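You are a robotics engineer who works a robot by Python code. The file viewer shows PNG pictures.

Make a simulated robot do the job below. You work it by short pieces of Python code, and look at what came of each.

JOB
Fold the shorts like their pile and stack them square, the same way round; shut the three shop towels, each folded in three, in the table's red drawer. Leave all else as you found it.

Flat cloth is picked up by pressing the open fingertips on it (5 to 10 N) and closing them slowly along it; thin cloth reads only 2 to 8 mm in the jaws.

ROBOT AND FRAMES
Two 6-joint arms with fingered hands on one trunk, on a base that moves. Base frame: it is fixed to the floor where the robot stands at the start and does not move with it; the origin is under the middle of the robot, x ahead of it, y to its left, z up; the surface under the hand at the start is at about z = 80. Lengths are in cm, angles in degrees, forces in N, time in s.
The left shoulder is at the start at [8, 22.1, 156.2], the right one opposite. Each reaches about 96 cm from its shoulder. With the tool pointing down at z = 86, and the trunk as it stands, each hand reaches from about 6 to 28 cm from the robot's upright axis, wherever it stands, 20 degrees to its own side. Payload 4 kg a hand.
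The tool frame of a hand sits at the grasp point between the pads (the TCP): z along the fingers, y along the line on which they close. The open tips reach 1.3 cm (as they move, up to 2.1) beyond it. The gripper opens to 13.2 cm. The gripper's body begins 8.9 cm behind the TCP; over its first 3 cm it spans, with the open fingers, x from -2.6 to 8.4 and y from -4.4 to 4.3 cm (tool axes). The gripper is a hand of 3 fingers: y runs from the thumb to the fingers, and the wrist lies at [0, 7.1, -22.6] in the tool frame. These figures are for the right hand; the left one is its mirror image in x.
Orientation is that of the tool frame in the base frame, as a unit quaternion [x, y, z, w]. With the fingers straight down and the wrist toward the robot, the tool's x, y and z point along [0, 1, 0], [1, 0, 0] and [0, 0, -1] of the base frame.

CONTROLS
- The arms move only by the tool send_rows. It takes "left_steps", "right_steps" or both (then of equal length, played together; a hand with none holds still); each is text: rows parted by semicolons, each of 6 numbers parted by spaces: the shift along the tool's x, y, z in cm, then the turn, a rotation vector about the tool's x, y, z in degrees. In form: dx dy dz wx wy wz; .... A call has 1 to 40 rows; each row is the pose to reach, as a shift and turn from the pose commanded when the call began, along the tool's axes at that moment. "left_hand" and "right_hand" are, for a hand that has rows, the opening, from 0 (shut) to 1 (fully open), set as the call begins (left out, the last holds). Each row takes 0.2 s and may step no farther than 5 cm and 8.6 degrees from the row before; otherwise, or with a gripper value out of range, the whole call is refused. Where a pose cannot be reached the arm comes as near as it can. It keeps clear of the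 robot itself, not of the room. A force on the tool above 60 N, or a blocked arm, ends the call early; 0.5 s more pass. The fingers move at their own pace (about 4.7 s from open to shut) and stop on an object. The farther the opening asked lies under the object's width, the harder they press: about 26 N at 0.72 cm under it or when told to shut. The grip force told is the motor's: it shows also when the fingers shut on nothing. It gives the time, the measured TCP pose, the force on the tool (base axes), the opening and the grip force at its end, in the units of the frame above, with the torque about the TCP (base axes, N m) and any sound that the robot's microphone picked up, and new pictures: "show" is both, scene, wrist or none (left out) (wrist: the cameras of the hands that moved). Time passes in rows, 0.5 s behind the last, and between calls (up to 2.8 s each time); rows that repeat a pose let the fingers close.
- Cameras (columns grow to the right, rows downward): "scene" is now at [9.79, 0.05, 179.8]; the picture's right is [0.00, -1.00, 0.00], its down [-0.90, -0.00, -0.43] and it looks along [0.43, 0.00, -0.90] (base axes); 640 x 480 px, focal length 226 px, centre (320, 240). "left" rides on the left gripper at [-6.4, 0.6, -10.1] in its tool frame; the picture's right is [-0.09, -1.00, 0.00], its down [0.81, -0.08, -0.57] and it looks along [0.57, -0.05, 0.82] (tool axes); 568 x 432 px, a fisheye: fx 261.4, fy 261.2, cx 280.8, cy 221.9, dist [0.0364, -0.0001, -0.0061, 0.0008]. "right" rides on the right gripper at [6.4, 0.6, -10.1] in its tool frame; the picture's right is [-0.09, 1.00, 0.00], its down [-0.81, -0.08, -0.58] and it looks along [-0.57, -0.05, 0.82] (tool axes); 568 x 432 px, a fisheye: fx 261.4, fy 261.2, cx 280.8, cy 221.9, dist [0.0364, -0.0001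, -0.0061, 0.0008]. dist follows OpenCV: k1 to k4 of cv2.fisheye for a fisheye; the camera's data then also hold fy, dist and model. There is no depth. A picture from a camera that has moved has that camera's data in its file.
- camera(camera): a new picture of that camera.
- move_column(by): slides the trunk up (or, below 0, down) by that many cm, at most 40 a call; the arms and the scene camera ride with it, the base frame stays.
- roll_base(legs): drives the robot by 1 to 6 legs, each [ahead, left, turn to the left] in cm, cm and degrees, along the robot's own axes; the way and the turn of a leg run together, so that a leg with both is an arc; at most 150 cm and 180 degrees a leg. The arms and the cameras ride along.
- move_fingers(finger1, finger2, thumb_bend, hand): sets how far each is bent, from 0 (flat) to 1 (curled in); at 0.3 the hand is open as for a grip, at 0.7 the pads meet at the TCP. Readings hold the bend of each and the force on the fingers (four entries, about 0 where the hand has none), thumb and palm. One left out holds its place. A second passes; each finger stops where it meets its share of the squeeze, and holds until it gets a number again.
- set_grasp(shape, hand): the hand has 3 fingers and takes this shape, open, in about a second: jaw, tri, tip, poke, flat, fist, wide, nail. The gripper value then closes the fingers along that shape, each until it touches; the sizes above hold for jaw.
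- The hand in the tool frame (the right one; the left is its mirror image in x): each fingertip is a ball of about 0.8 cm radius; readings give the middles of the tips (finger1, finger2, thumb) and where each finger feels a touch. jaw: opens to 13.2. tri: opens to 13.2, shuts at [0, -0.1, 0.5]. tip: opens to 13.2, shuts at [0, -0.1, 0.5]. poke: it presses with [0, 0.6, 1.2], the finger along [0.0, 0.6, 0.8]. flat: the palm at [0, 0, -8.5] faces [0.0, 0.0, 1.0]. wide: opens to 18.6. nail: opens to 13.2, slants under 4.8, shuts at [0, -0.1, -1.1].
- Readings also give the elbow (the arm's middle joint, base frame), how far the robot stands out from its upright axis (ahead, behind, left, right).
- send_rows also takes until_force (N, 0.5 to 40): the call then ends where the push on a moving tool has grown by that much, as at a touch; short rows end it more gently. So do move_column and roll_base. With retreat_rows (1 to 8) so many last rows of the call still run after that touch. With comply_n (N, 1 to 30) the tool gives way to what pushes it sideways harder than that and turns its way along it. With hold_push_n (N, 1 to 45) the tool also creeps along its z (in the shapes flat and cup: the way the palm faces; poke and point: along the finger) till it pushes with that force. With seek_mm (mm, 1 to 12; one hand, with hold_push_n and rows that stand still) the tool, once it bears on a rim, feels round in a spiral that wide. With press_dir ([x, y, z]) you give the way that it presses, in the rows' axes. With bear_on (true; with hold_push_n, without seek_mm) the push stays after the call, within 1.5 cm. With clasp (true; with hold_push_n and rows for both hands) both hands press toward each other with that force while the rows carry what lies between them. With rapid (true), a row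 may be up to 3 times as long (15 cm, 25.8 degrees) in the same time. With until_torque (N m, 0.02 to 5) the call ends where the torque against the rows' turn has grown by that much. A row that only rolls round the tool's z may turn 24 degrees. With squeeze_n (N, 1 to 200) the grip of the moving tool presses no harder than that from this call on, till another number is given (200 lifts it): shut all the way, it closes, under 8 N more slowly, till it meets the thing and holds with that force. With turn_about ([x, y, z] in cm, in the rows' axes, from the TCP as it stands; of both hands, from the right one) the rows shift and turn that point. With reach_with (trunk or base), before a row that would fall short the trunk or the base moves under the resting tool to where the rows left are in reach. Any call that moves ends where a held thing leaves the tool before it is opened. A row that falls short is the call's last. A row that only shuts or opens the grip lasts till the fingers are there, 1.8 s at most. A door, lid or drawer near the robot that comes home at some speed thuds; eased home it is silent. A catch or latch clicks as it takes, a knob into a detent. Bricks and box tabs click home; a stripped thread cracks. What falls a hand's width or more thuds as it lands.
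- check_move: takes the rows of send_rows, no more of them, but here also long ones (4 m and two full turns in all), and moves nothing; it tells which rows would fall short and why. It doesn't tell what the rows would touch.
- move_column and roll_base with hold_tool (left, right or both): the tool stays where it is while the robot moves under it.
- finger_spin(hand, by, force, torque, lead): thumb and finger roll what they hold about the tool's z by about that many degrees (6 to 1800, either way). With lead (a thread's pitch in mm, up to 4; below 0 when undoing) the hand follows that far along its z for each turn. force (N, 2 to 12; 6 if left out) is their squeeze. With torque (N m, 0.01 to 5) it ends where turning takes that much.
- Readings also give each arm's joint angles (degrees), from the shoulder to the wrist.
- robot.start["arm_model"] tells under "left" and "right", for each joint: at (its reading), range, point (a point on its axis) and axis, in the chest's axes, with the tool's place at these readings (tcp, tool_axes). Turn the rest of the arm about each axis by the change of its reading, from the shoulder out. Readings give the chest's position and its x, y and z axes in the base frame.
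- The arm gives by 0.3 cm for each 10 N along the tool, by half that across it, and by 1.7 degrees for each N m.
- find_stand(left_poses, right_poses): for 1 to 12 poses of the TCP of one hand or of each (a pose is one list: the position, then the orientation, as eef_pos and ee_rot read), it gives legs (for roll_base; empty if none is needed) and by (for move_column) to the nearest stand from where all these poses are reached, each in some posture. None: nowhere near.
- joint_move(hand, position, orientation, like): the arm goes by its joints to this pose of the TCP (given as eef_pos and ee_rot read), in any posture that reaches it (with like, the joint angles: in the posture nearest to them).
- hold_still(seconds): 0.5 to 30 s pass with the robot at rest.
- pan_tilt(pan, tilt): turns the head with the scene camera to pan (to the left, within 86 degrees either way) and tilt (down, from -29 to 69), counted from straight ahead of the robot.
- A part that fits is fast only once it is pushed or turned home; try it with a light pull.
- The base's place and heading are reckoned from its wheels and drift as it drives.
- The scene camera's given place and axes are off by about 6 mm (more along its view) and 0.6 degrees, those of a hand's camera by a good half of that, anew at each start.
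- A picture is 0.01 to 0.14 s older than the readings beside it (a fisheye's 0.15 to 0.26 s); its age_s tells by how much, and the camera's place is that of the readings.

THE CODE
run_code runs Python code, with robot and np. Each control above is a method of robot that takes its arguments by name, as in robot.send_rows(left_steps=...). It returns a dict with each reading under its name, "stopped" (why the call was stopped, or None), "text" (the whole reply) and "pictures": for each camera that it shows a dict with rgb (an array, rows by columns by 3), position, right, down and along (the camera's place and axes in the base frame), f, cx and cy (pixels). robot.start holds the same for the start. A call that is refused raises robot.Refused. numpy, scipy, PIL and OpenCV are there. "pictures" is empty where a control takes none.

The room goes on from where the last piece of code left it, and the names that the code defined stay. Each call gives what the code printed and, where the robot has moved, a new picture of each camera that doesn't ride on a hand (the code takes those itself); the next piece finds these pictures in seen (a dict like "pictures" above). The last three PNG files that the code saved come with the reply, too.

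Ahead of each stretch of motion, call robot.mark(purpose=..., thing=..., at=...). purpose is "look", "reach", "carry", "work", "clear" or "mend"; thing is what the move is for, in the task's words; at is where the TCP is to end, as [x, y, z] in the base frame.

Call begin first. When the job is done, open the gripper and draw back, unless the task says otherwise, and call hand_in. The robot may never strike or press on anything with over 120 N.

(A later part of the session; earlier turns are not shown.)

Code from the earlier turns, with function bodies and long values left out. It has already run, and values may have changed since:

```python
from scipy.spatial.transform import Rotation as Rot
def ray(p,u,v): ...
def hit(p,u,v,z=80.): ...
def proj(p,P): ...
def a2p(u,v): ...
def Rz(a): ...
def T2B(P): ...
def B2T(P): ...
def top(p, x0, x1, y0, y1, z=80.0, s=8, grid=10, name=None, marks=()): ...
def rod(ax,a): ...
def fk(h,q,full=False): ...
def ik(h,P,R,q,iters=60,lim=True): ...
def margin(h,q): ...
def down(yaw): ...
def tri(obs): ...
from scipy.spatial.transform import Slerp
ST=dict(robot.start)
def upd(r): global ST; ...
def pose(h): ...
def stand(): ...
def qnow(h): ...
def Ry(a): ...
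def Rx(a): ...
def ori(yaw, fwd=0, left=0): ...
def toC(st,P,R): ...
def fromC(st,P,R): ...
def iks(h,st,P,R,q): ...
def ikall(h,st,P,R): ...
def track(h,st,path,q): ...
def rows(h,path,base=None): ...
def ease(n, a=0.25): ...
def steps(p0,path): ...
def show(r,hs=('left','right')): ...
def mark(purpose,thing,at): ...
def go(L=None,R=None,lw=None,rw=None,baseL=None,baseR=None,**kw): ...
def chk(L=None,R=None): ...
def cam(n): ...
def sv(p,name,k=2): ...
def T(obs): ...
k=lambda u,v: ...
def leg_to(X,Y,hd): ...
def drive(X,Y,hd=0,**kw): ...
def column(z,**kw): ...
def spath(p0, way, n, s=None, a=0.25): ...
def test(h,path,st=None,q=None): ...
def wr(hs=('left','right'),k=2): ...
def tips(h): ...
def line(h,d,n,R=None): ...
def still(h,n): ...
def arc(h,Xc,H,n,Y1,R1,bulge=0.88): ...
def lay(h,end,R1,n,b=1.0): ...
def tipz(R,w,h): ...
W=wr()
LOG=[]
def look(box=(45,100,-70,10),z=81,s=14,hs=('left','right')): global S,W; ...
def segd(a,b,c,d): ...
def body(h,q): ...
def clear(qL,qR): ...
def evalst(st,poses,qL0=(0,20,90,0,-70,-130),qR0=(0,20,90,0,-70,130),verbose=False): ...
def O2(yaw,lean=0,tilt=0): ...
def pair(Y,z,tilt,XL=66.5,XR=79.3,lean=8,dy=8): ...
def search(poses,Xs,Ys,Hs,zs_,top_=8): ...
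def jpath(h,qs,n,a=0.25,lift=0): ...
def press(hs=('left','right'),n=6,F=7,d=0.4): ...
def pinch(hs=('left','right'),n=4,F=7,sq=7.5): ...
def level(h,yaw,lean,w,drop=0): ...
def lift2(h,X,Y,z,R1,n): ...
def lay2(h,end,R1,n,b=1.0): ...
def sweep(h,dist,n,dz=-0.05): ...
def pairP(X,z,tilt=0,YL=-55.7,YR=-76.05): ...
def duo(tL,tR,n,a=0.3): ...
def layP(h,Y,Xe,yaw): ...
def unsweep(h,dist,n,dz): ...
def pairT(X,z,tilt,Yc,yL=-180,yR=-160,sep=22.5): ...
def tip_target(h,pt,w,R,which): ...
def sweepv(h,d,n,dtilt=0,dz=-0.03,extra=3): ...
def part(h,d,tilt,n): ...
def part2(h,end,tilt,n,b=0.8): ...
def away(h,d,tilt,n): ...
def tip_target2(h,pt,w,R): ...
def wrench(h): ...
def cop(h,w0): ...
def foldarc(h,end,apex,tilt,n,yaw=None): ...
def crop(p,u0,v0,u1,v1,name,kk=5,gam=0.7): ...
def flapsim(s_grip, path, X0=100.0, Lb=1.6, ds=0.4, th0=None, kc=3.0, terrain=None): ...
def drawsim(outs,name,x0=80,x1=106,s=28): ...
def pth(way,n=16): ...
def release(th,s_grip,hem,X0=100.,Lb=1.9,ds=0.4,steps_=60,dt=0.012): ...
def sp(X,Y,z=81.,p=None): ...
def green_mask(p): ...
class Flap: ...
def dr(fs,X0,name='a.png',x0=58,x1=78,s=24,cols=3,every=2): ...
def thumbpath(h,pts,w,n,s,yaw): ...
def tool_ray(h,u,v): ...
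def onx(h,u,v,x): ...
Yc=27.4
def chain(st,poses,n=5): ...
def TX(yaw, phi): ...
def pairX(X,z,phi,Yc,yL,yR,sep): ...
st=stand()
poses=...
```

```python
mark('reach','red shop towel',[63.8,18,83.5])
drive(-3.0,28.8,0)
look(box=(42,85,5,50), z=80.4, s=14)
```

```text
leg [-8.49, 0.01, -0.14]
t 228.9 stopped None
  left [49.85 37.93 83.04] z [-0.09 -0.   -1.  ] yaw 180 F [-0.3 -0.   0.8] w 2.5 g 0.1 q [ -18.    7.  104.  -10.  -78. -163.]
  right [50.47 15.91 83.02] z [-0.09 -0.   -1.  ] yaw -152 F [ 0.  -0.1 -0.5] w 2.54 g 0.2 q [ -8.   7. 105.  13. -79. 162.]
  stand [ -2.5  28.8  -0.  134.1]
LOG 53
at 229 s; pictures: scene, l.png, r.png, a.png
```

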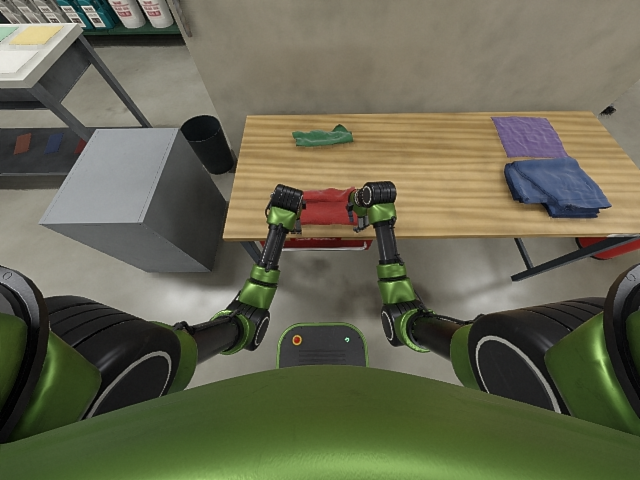

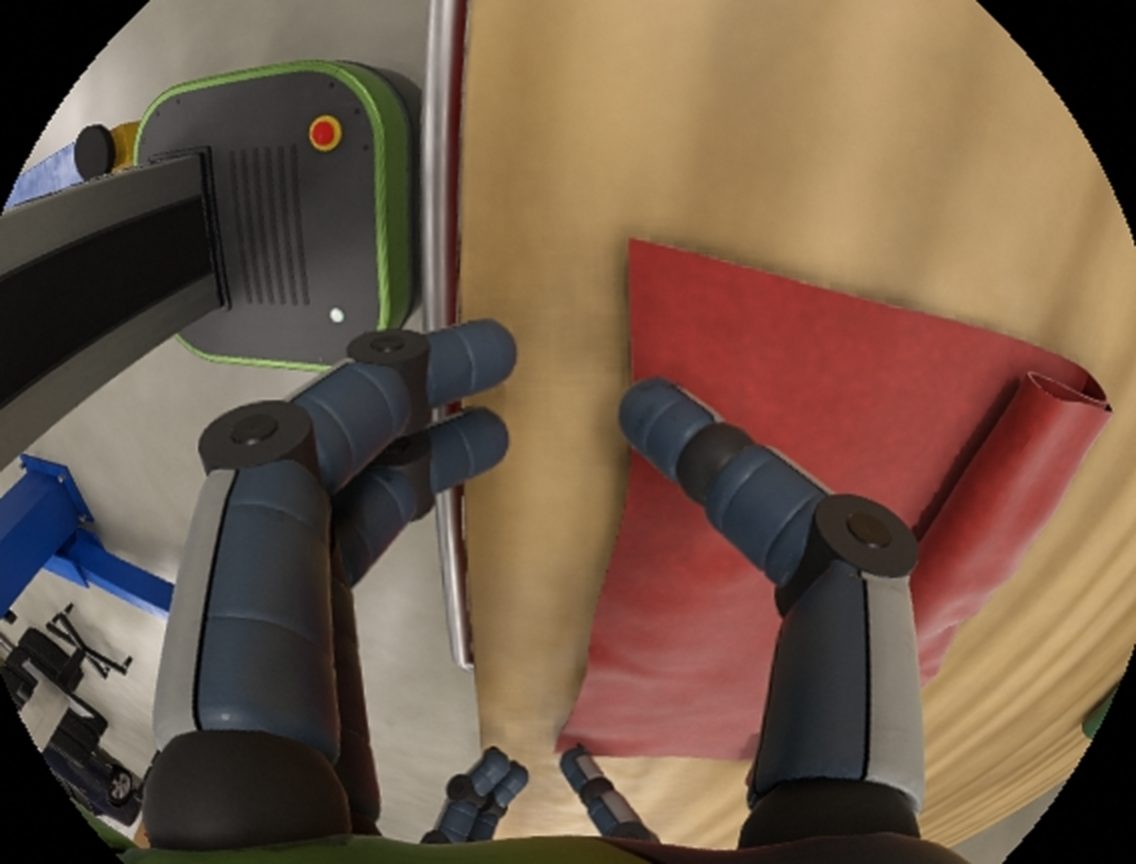

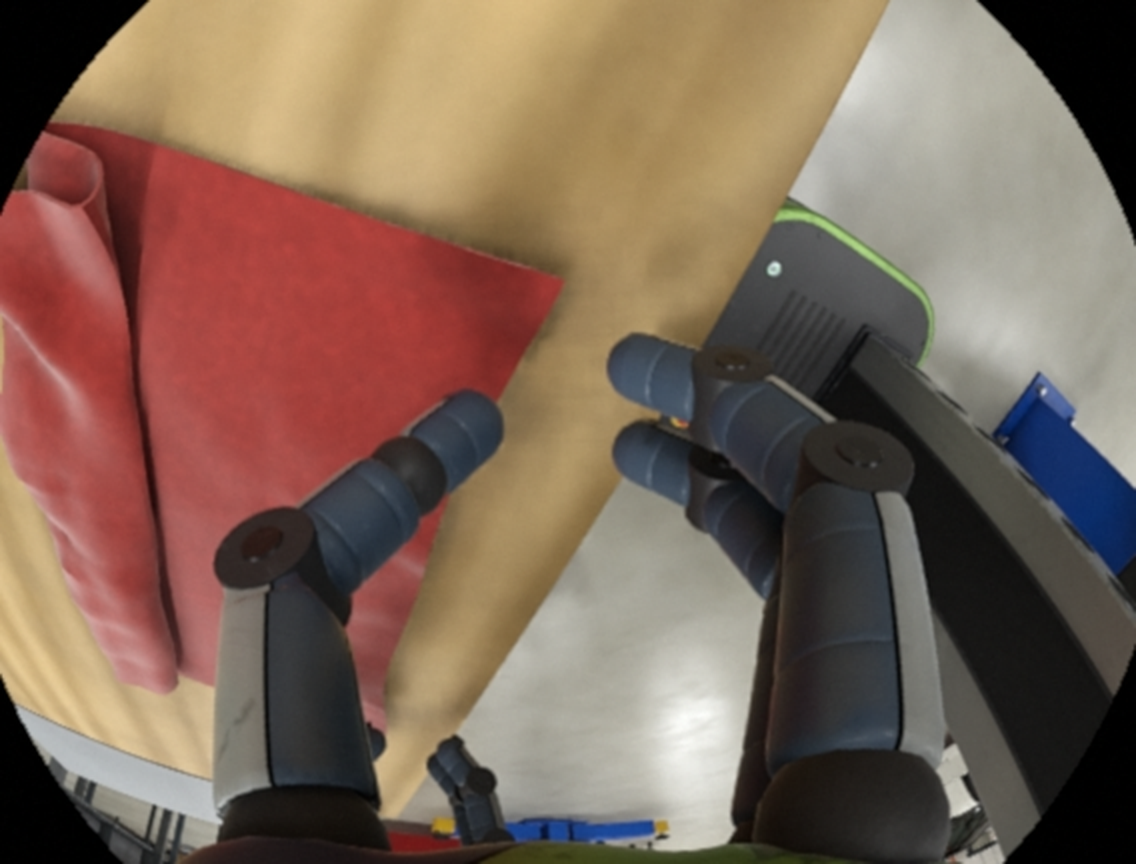

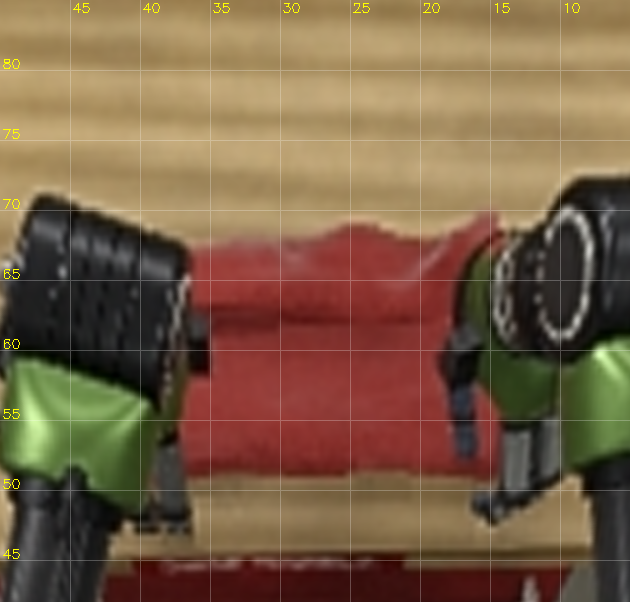

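```python
L52,R52=LOG[52][1]['left'],LOG[52][1]['right']
print('nearL',B2T(hit(W['left'],*k(629,238),80.35)).round(2),'nearR',B2T(hit(W['right'],*k(565,280),80.35)).round(2), 'old',B2T(hit(L52,*k(302,223),80.35)).round(2),B2T(hit(R52,*k(819,386),80.35)).round(2))
print('bellyL',T([(L52,*k(786,320)),(W['left'],*k(1029,372))]),'bellyL far cam',T([(W['left'],*k(1029,372)),(W['right'],*k(177,682))]))
print('bellyR',T([(R52,*k(429,275)),(W['right'],*k(100,180))]))
for uv in ((125,300),(137,400),(150,500),(170,630)): print([B2T(hit(W['right'],*k(*uv),z)).round(1) for z in (81.2,81.8,82.4)])
for uv in ((412,350),(398,410)): print('52',[B2T(hit(R52,*k(*uv),z)).round(1) for z in (81.2,81.8,82.4)])
for uv in ((990,440),(950,500)): print([B2T(hit(W['left'],*k(*uv),z)).round(1) for z in (81.2,81.8,82.4)])
for uv in ((765,375),(745,425)): print('52',[B2T(hit(L52,*k(*uv),z)).round(1) for z in (81.2,81.8,82.4)])
```

```text
nearL [50.84 41.73 80.35] nearR [51.13 13.56 80.35] old [50.1  41.69 80.35] [50.42 13.71 80.35]
bellyL (array([62.7, 40.9, 81.8]), np.float64(0.7)) bellyL far cam (array([63.7, 40.7, 80.9]), np.float64(0.2))
bellyR (array([62.3, 13.8, 82.5]), np.float64(4.9))
[array([62.4, 17.1, 81.2]), array([61.9, 16.8, 81.8]), array([61.5, 16.4, 82.4])]
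[array([62.1, 20.4, 81.2]), array([61.7, 19.8, 81.8]), array([61.3, 19.3, 82.4])]
[array([62.1, 24.6, 81.2]), array([61.7, 23.9, 81.8]), array([61.3, 23.1, 82.4])]
[array([62.7, 33.7, 81.2]), array([62.2, 32.5, 81.8]), array([61.8, 31.3, 82.4])]
52 [array([62.3, 16.5, 81.2]), array([62.3, 16.2, 81.8]), array([62.2, 15.9, 82.4])]
52 [array([62.2, 18.4, 81.2]), array([62.2, 18. , 81.8]), array([62.2, 17.5, 82.4])]
[array([63.1, 38.3, 81.2]), array([62.5, 38.6, 81.8]), array([61.8, 38.9, 82.4])]
[array([62.9, 35.8, 81.2]), array([62.2, 36.2, 81.8]), array([61.6, 36.6, 82.4])]
52 [array([62.8, 39.1, 81.2]), array([62.6, 39.4, 81.8]), array([62.4, 39.7, 82.4])]
52 [array([62.7, 37.5, 81.2]), array([62.5, 37.9, 81.8]), array([62.3, 38.2, 82.4])]
at 229 s; pictures: none, as the robot has not moved
```

```python
RL=ori(-180,-1.6); RR=ori(-156,-0.8)
PL=tip_target('left',(67.55,37.8),1.9,RL,'thumb'); PR=tip_target('right',(67.4,18.3),1.9,RR,'thumb'); PL[2]=PR[2]=83.3
L=spath(pose('left'),[(PL+[-6,0,2.6],RL),(PL+[-0.8,0,2.0],RL),(PL,RL)],12); R=spath(pose('right'),[(PR+[-6,-0.5,2.6],RR),(PR+[-0.8,0,2.0],RR),(PR,RR)],12)
test('left',L); test('right',R); print(PL,PR)
mark('reach','red shop towel',[PR[0],PR[1],81.8])
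go(L,R,1.9,1.9)
print(tips('left'),tips('right'))
look(box=(42,85,5,50), z=80.4, s=14)
```

```text
left err 0.01 margin 6 |j5|min 64 dq 6 end [ -14.   29.   72.   -9.  -64. -165.] steps [2.3 0.7]
right err 0.01 margin 7 |j5|min 64 dq 6 end [ -8.  28.  74.  11. -64. 163.] steps [2.3 1.1]
[65.76242888 37.8        83.3       ] [65.76164258 17.56787404 83.3       ]
t 231.8 stopped None
  left [65.7  37.81 83.44] z [-0.03 -0.   -1.  ] yaw -180 F [-0.5  0.2 -0.1] w 1.73 g 0.0 q [ -14.   28.   74.   -9.  -65. -165.]
  right [65.73 17.56 83.43] z [-0.01  0.   -1.  ] yaw -156 F [0.3 0.  0.2] w 1.78 g 0.1 q [ -8.  27.  76.  11. -65. 163.]
  stand [ -2.5  28.8  -0.  134.1]
[[64.01 39.03 82.91]
 [63.91 36.63 82.88]
 [67.59 37.85 82.99]] [[64.68 15.75 82.8 ]
 [63.62 17.98 83.03]
 [67.43 18.32 83.01]]
LOG 54
at 232 s; pictures: scene, l.png, r.png, a.png
```

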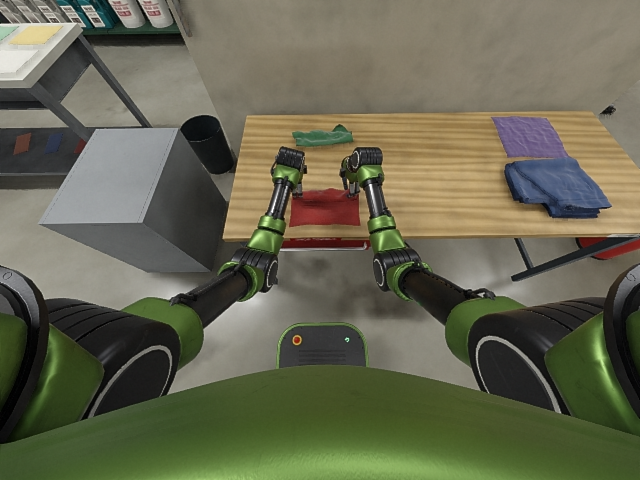

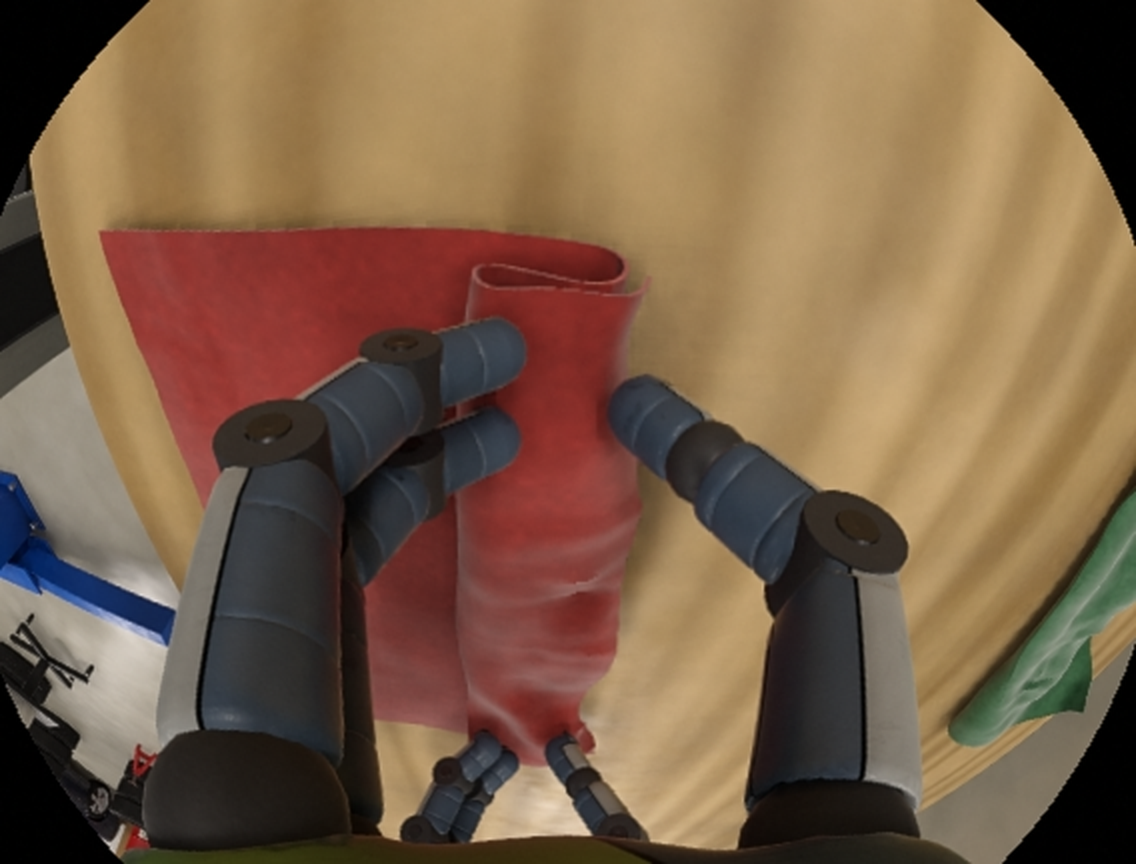

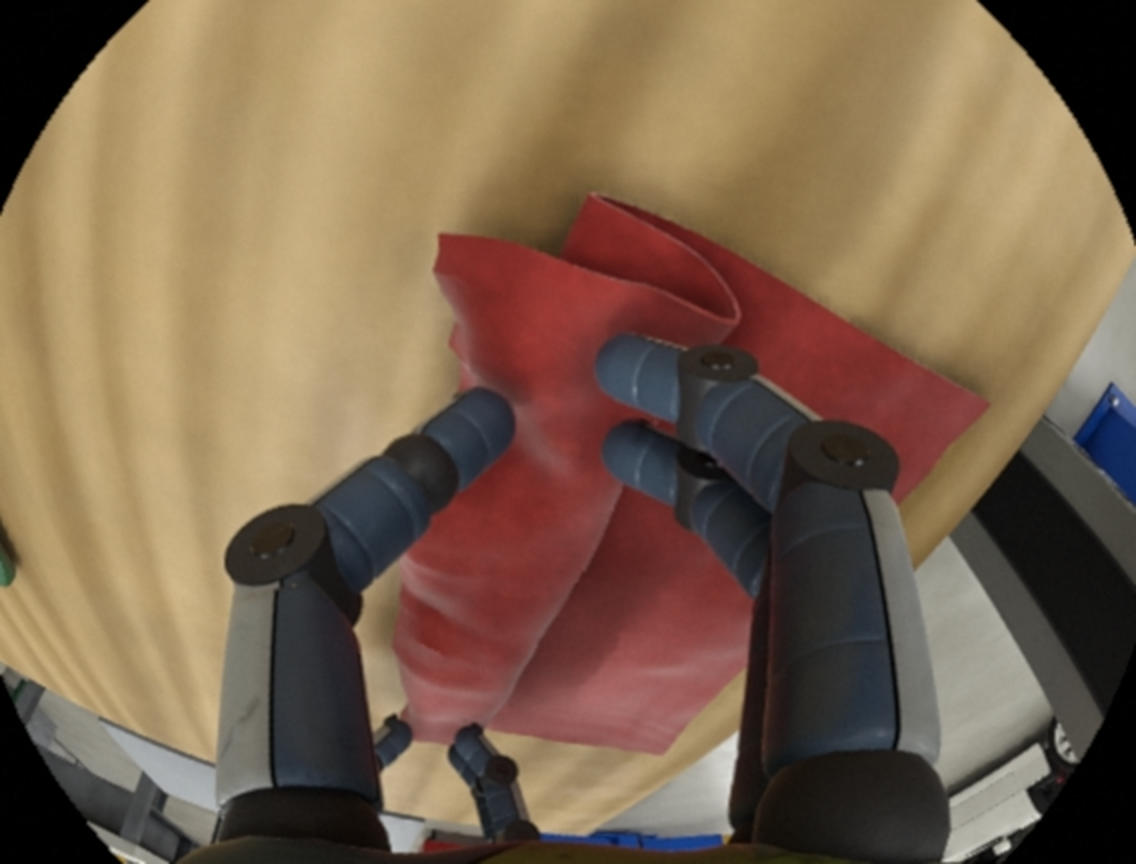

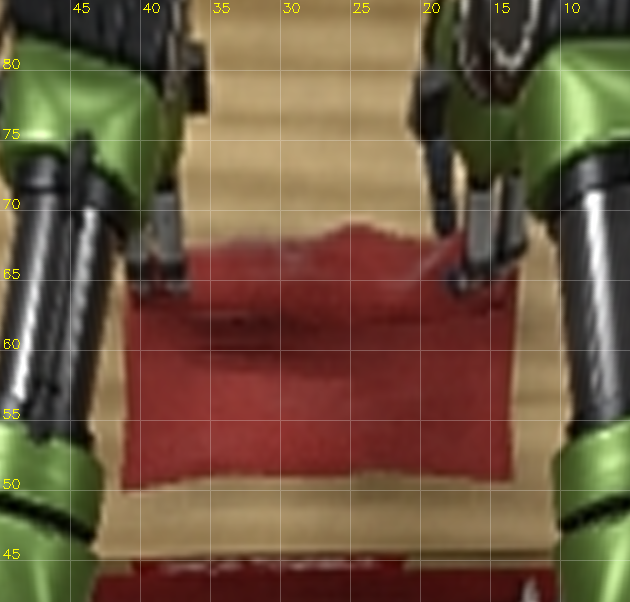

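```python
w0={h:wrench(h) for h in ('left','right')}
L=line('left',[-0.15,0,-1.1],3); R=line('right',[0.2,0,-1.1],3)
go(L+[L[-1]]*5,R+[R[-1]]*5,hold_push_n=6)
for h in ('left','right'): cop(h,w0[h])
print(tips('left'),tips('right'))
look(box=(42,85,5,50), z=80.4, s=14)
```

```text
t 234.1 stopped None
  left [65.53 37.8  81.75] z [-0.03 -0.   -1.  ] yaw -180 F [-0.5  0.   2.3] w 1.78 g 0.1 q [ -14.   28.   72.  -10.  -62. -164.]
  right [65.87 17.54 81.59] z [-0.01 -0.   -1.  ] yaw -156 F [-1.  -0.5  5.1] w 1.94 g 0.1 q [ -8.  27.  72.  11. -62. 163.]
  stand [ -2.6  28.8  -0.  134.1]
left F [-0.  -0.2  2.4] cop toward fingers (cm): 2.45
right F [-1.3 -0.5  4.9] cop toward fingers (cm): -1.12
[[63.64 38.98 81.16]
 [63.89 36.61 81.28]
 [67.42 37.84 81.3 ]] [[64.83 15.69 81.11]
 [63.84 18.01 81.15]
 [67.57 18.31 81.17]]
LOG 55
at 234 s; pictures: scene, l.png, r.png, a.png
```

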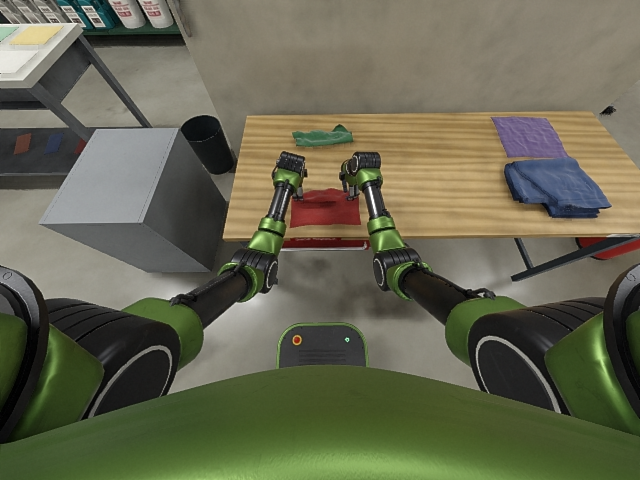

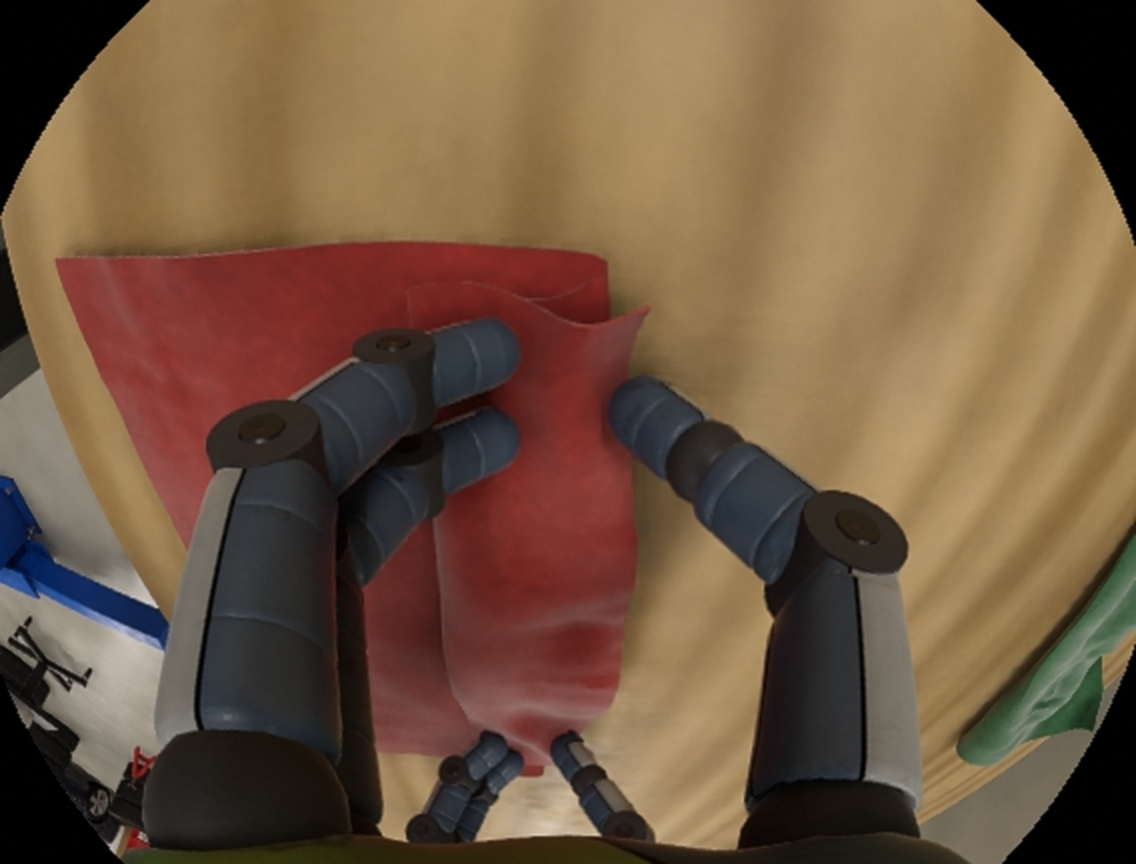

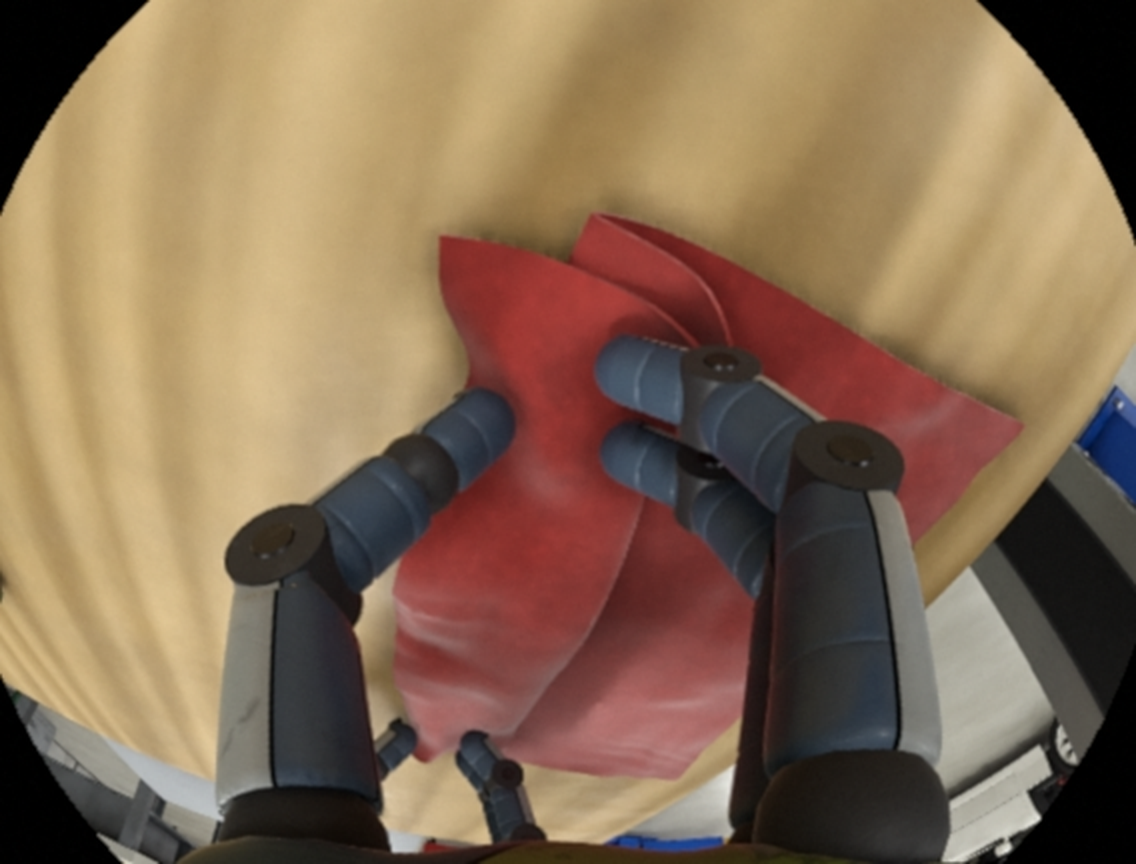

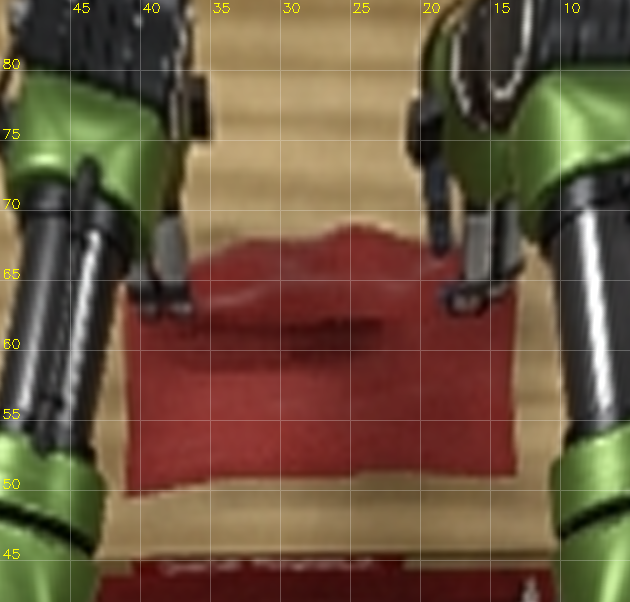

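```python
crop(W['left'],380,220,720,560,'l.png',6,gam=0.6)
for n,uv in dict(fold=(608,280),belly=(409,295),belly2=(436,520),hem=(630,365),hem2=(633,470),corner=(650,306),near=(55,258)).items(): print(n,[B2T(hit(W['left'],*k(*uv),z)).round(1) for z in (80.4,81.0,81.6)])
for n,uv in dict(fold=(590,215),fold2=(572,260),belly=(730,340),belly2=(640,500),hem=(469,380),corner=(440,236),near=(1023,426)).items(): print(n,[B2T(hit(W['right'],*k(*uv),z)).round(1) for z in (80.4,81.0,81.6)])
```

```text
fold [array([66.2, 40.9, 80.4]), array([66.1, 41. , 81. ]), array([66.1, 41.2, 81.6])]
belly [array([61.6, 40.1, 80.4]), array([61.8, 40.3, 81. ]), array([62. , 40.5, 81.6])]
belly2 [array([62. , 33. , 80.4]), array([62.2, 33.6, 81. ]), array([62.3, 34.2, 81.6])]
hem [array([67. , 38.8, 80.4]), array([66.9, 39.1, 81. ]), array([66.8, 39.4, 81.6])]
hem2 [array([67.6, 35.6, 80.4]), array([67.5, 36.1, 81. ]), array([67.4, 36.5, 81.6])]
corner [array([67.2, 40.4, 80.4]), array([67.1, 40.6, 81. ]), array([67. , 40.8, 81.6])]
near [array([49.6, 41.4, 80.4]), array([50.4, 41.5, 81. ]), array([51.2, 41.7, 81.6])]
fold [array([66.7, 13.2, 80.4]), array([66.8, 13.1, 81. ]), array([66.8, 13. , 81.6])]
fold2 [array([66.7, 14.2, 80.4]), array([66.8, 14.1, 81. ]), array([66.9, 13.9, 81.6])]
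belly [array([62.5, 14.8, 80.4]), array([62.8, 14.6, 81. ]), array([63.1, 14.4, 81.6])]
belly2 [array([62.6, 20.1, 80.4]), array([62.9, 19.7, 81. ]), array([63.2, 19.2, 81.6])]
hem [array([68.2, 17.8, 80.4]), array([68.1, 17.5, 81. ]), array([68.1, 17.2, 81.6])]
corner [array([69.6, 14.6, 80.4]), array([69.5, 14.4, 81. ]), array([69.5, 14.2, 81.6])]
near [array([50.6, 13.3, 80.4]), array([51.6, 13.2, 81. ]), array([52.5, 13.1, 81.6])]
at 234 s; pictures: l.png
```

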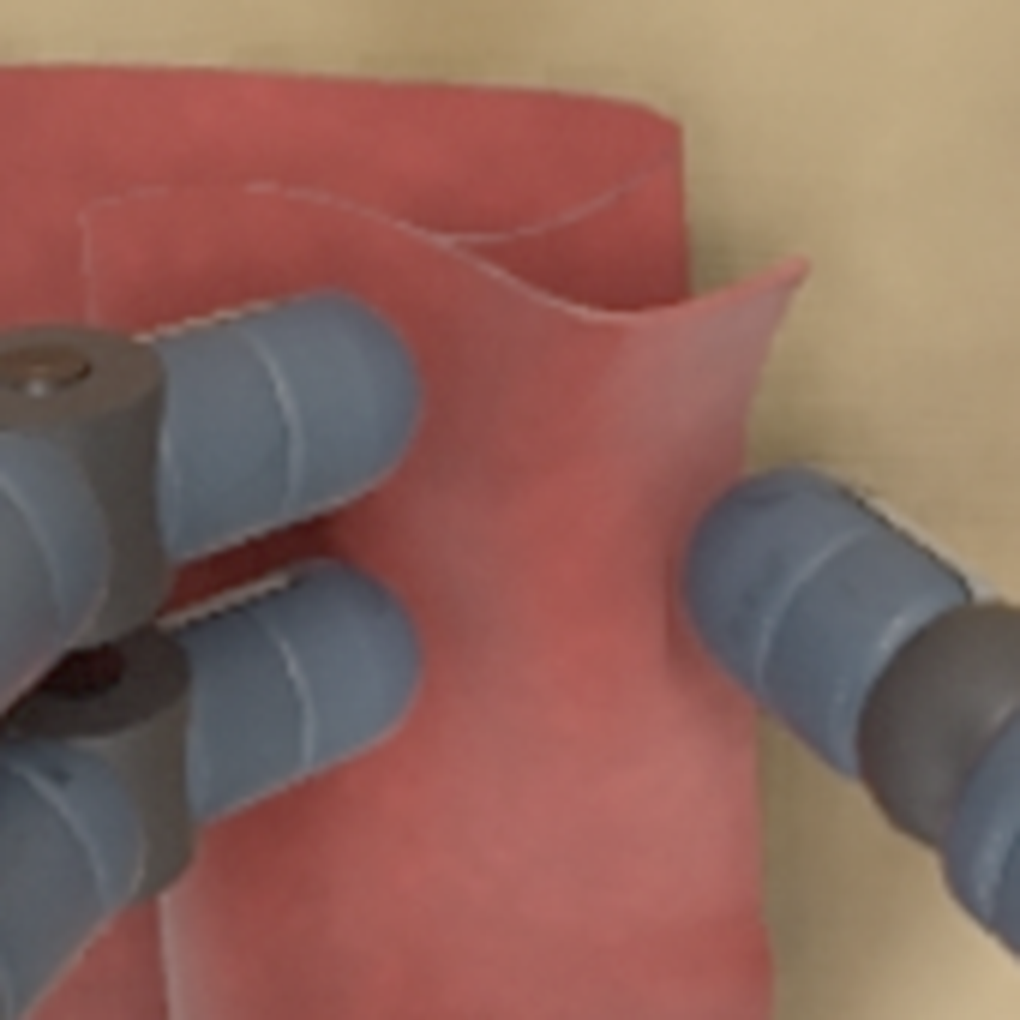

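```python
mark('work','red shop towel',[66.7,17.9,81.6])
go(sweepv('left',[0.95,0,0],5,dtilt=-3.0),sweepv('right',[0.87,0.38,0],5,dtilt=0),0,0,hold_push_n=6.5,squeeze_n=12)
L=line('left',[-0.6,-0.2,2.6],5); R=line('right',[-0.6,0.2,2.6],5)
go(L,R,0,0,squeeze_n=14)
print(tips('left'),tips('right'))
look(box=(42,85,5,50), z=80.4, s=14)
```

```text
t 235.8 stopped None
  left [66.41 37.79 81.68] z [-0.08 -0.   -1.  ] yaw -180 F [-0.6 -0.2  6.4] w 0.0 g 12.3 q [ -13.   32.   66.   -9.  -63. -165.]
  right [66.79 17.88 81.71] z [-0.01 -0.   -1.  ] yaw -156 F [-1.9 -1.   5.6] w 0.0 g 11.7 q [ -9.  29.  69.  11. -60. 163.]
  stand [ -2.7  28.8  -0.  134.1]
t 237.4 stopped None
  left [65.87 37.63 84.  ] z [-0.08 -0.   -1.  ] yaw -180 F [-0.1  0.1  0.2] w 0.0 g 13.9 q [ -14.   31.   71.   -8.  -67. -166.]
  right [66.15 18.18 84.  ] z [-0.01  0.   -1.  ] yaw -156 F [ 0.7 -0.4 -1.1] w 0.0 g 14.3 q [ -9.  28.  75.  11. -65. 164.]
  stand [ -2.5  28.8  -0.  134.1]
[[65.24 38.77 83.67]
 [65.2  36.46 83.47]
 [66.44 37.66 83.58]] [[65.74 16.68 83.36]
 [64.9  18.97 83.37]
 [66.78 18.43 83.5 ]]
LOG 56
at 237 s; pictures: scene, l.png, r.png, a.png
```

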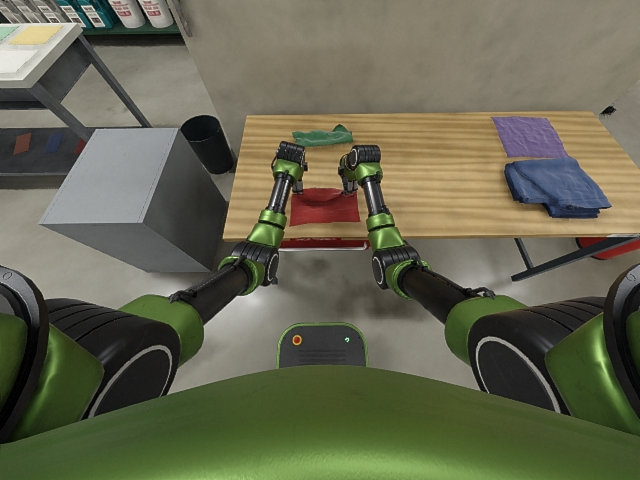

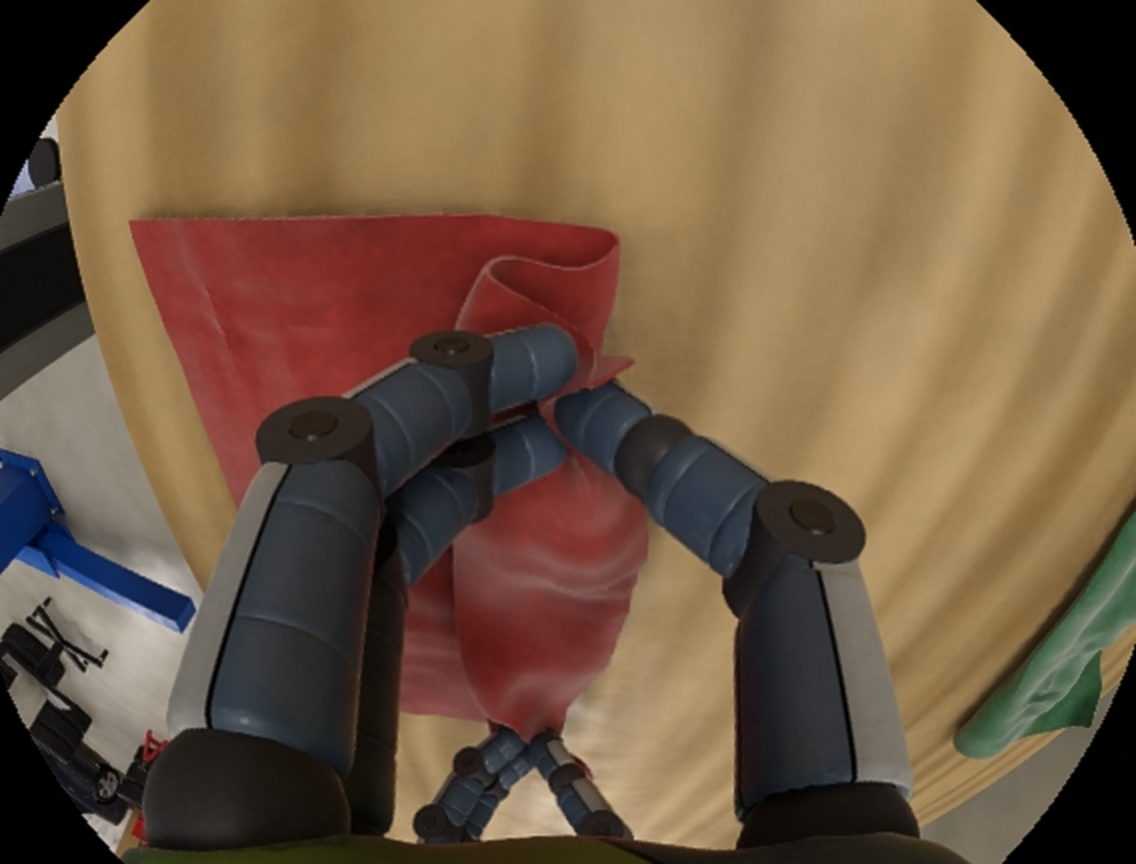

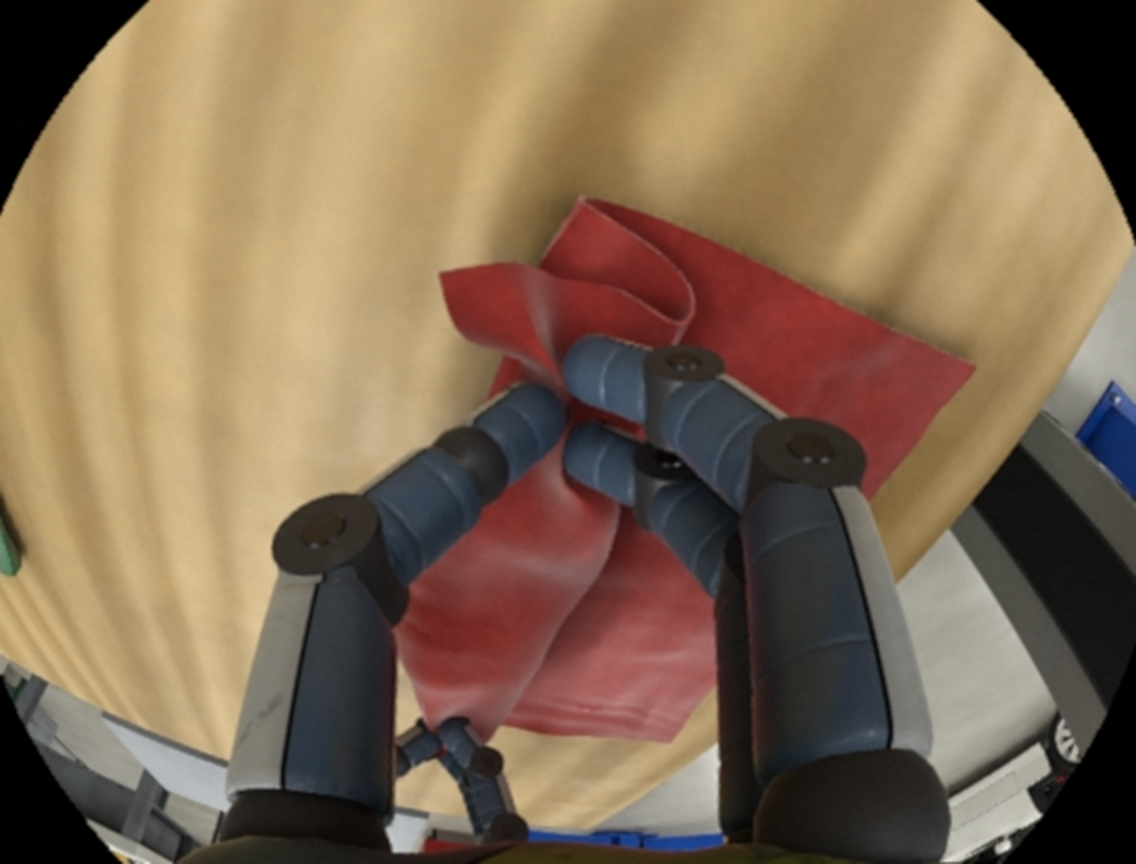

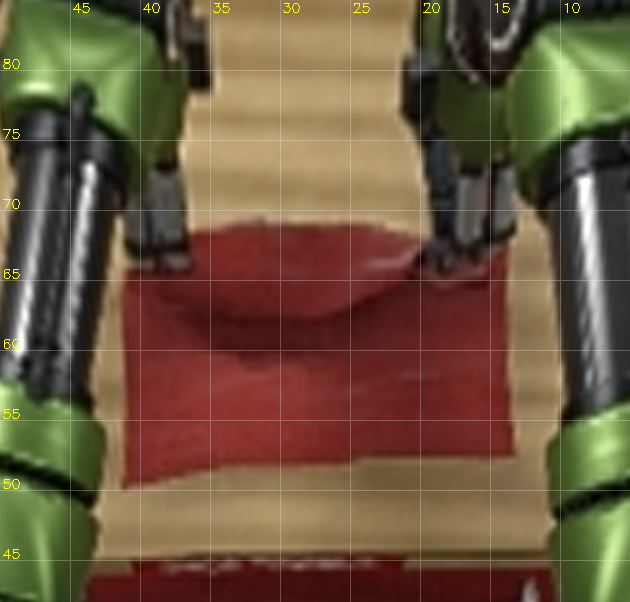

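```python
print([B2T(hit(W['left'],*k(*uv),80.35)).round(1) for uv in ((130,221),(165,330),(215,450))],[B2T(hit(W['right'],*k(*uv),80.35)).round(1) for uv in ((976,367),(890,475),(672,742))])
NL,NR=51.5,52.6
L=spath(pose('left'),[(np.array([NL+12.2,37.6,89.5]),ori(-180,8)),(np.array([NL+8,37.6,92.3]),ori(-180,18)),(np.array([NL+2.8,37.6,90.3]),ori(-180,26)),(np.array([NL+0.3,37.6,86.0]),ori(-180,30))],20)
R=spath(pose('right'),[(np.array([NR+11.6,18.0,89.5]),ori(-154,8)),(np.array([NR+8,17.9,92.3]),ori(-152,18)),(np.array([NR+2.8,17.8,90.3]),ori(-151,26)),(np.array([NR+0.3,17.8,86.0]),ori(-151,30))],20)
qL=test('left',L); qR=test('right',R); print(clear(qL,qR)); chk(L,R)
```

```text
[array([50.4, 41.4, 80.4]), array([51.1, 37.3, 80.4]), array([52. , 32.1, 80.4])] [array([52.1, 13.4, 80.4]), array([52.6, 18.7, 80.4]), array([50.3, 42.1, 80.4])]
left err 0.01 margin 7 |j5|min 43 dq 5 end [ -24.   -9.  114.  -35.  -43. -144.] steps [1.6 2.8]
right err 0.02 margin 8 |j5|min 39 dq 4 end [-14.  -9. 115.   8. -39. 156.] steps [1.5 2.7]
10.023449750703662
every row is in reach
at 237 s; pictures: scene
```

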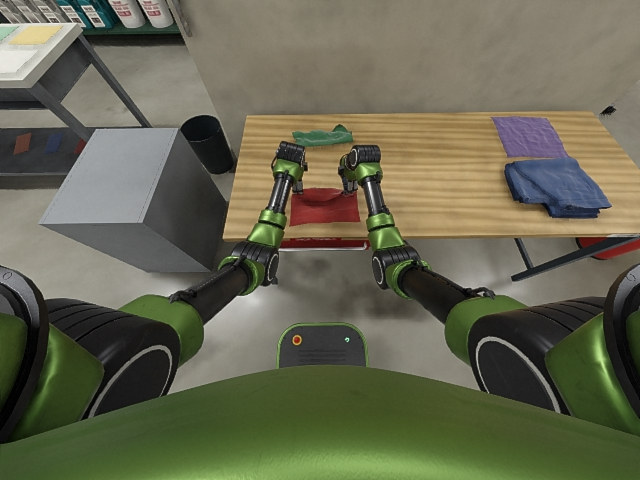

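```python
mark('work','red shop towel',R[-1][0])
go(L,R)
print(tips('left'),tips('right'))
look(box=(40,80,5,50), z=80.4, s=14)
```

```text
t 241.8 stopped None
  left [51.81 37.59 86.04] z [ 0.5  -0.   -0.87] yaw 180 F [ 0.  -0.1 -1.4] w 0.0 g 13.8 q [ -24.   -9.  114.  -35.  -43. -144.]
  right [52.96 17.73 86.03] z [ 0.5   0.   -0.87] yaw -147 F [ 0.1 -0.4  2.2] w 0.0 g 14.2 q [-14.  -9. 115.   9. -39. 156.]
  stand [ -2.7  28.8  -0.  134.1]
[[51.48 38.73 85.41]
 [51.55 36.42 85.22]
 [52.51 37.62 86.02]] [[53.04 16.2  85.34]
 [52.15 18.41 84.81]
 [53.73 18.04 85.91]]
LOG 57
at 242 s; pictures: scene, l.png, r.png, a.png
```

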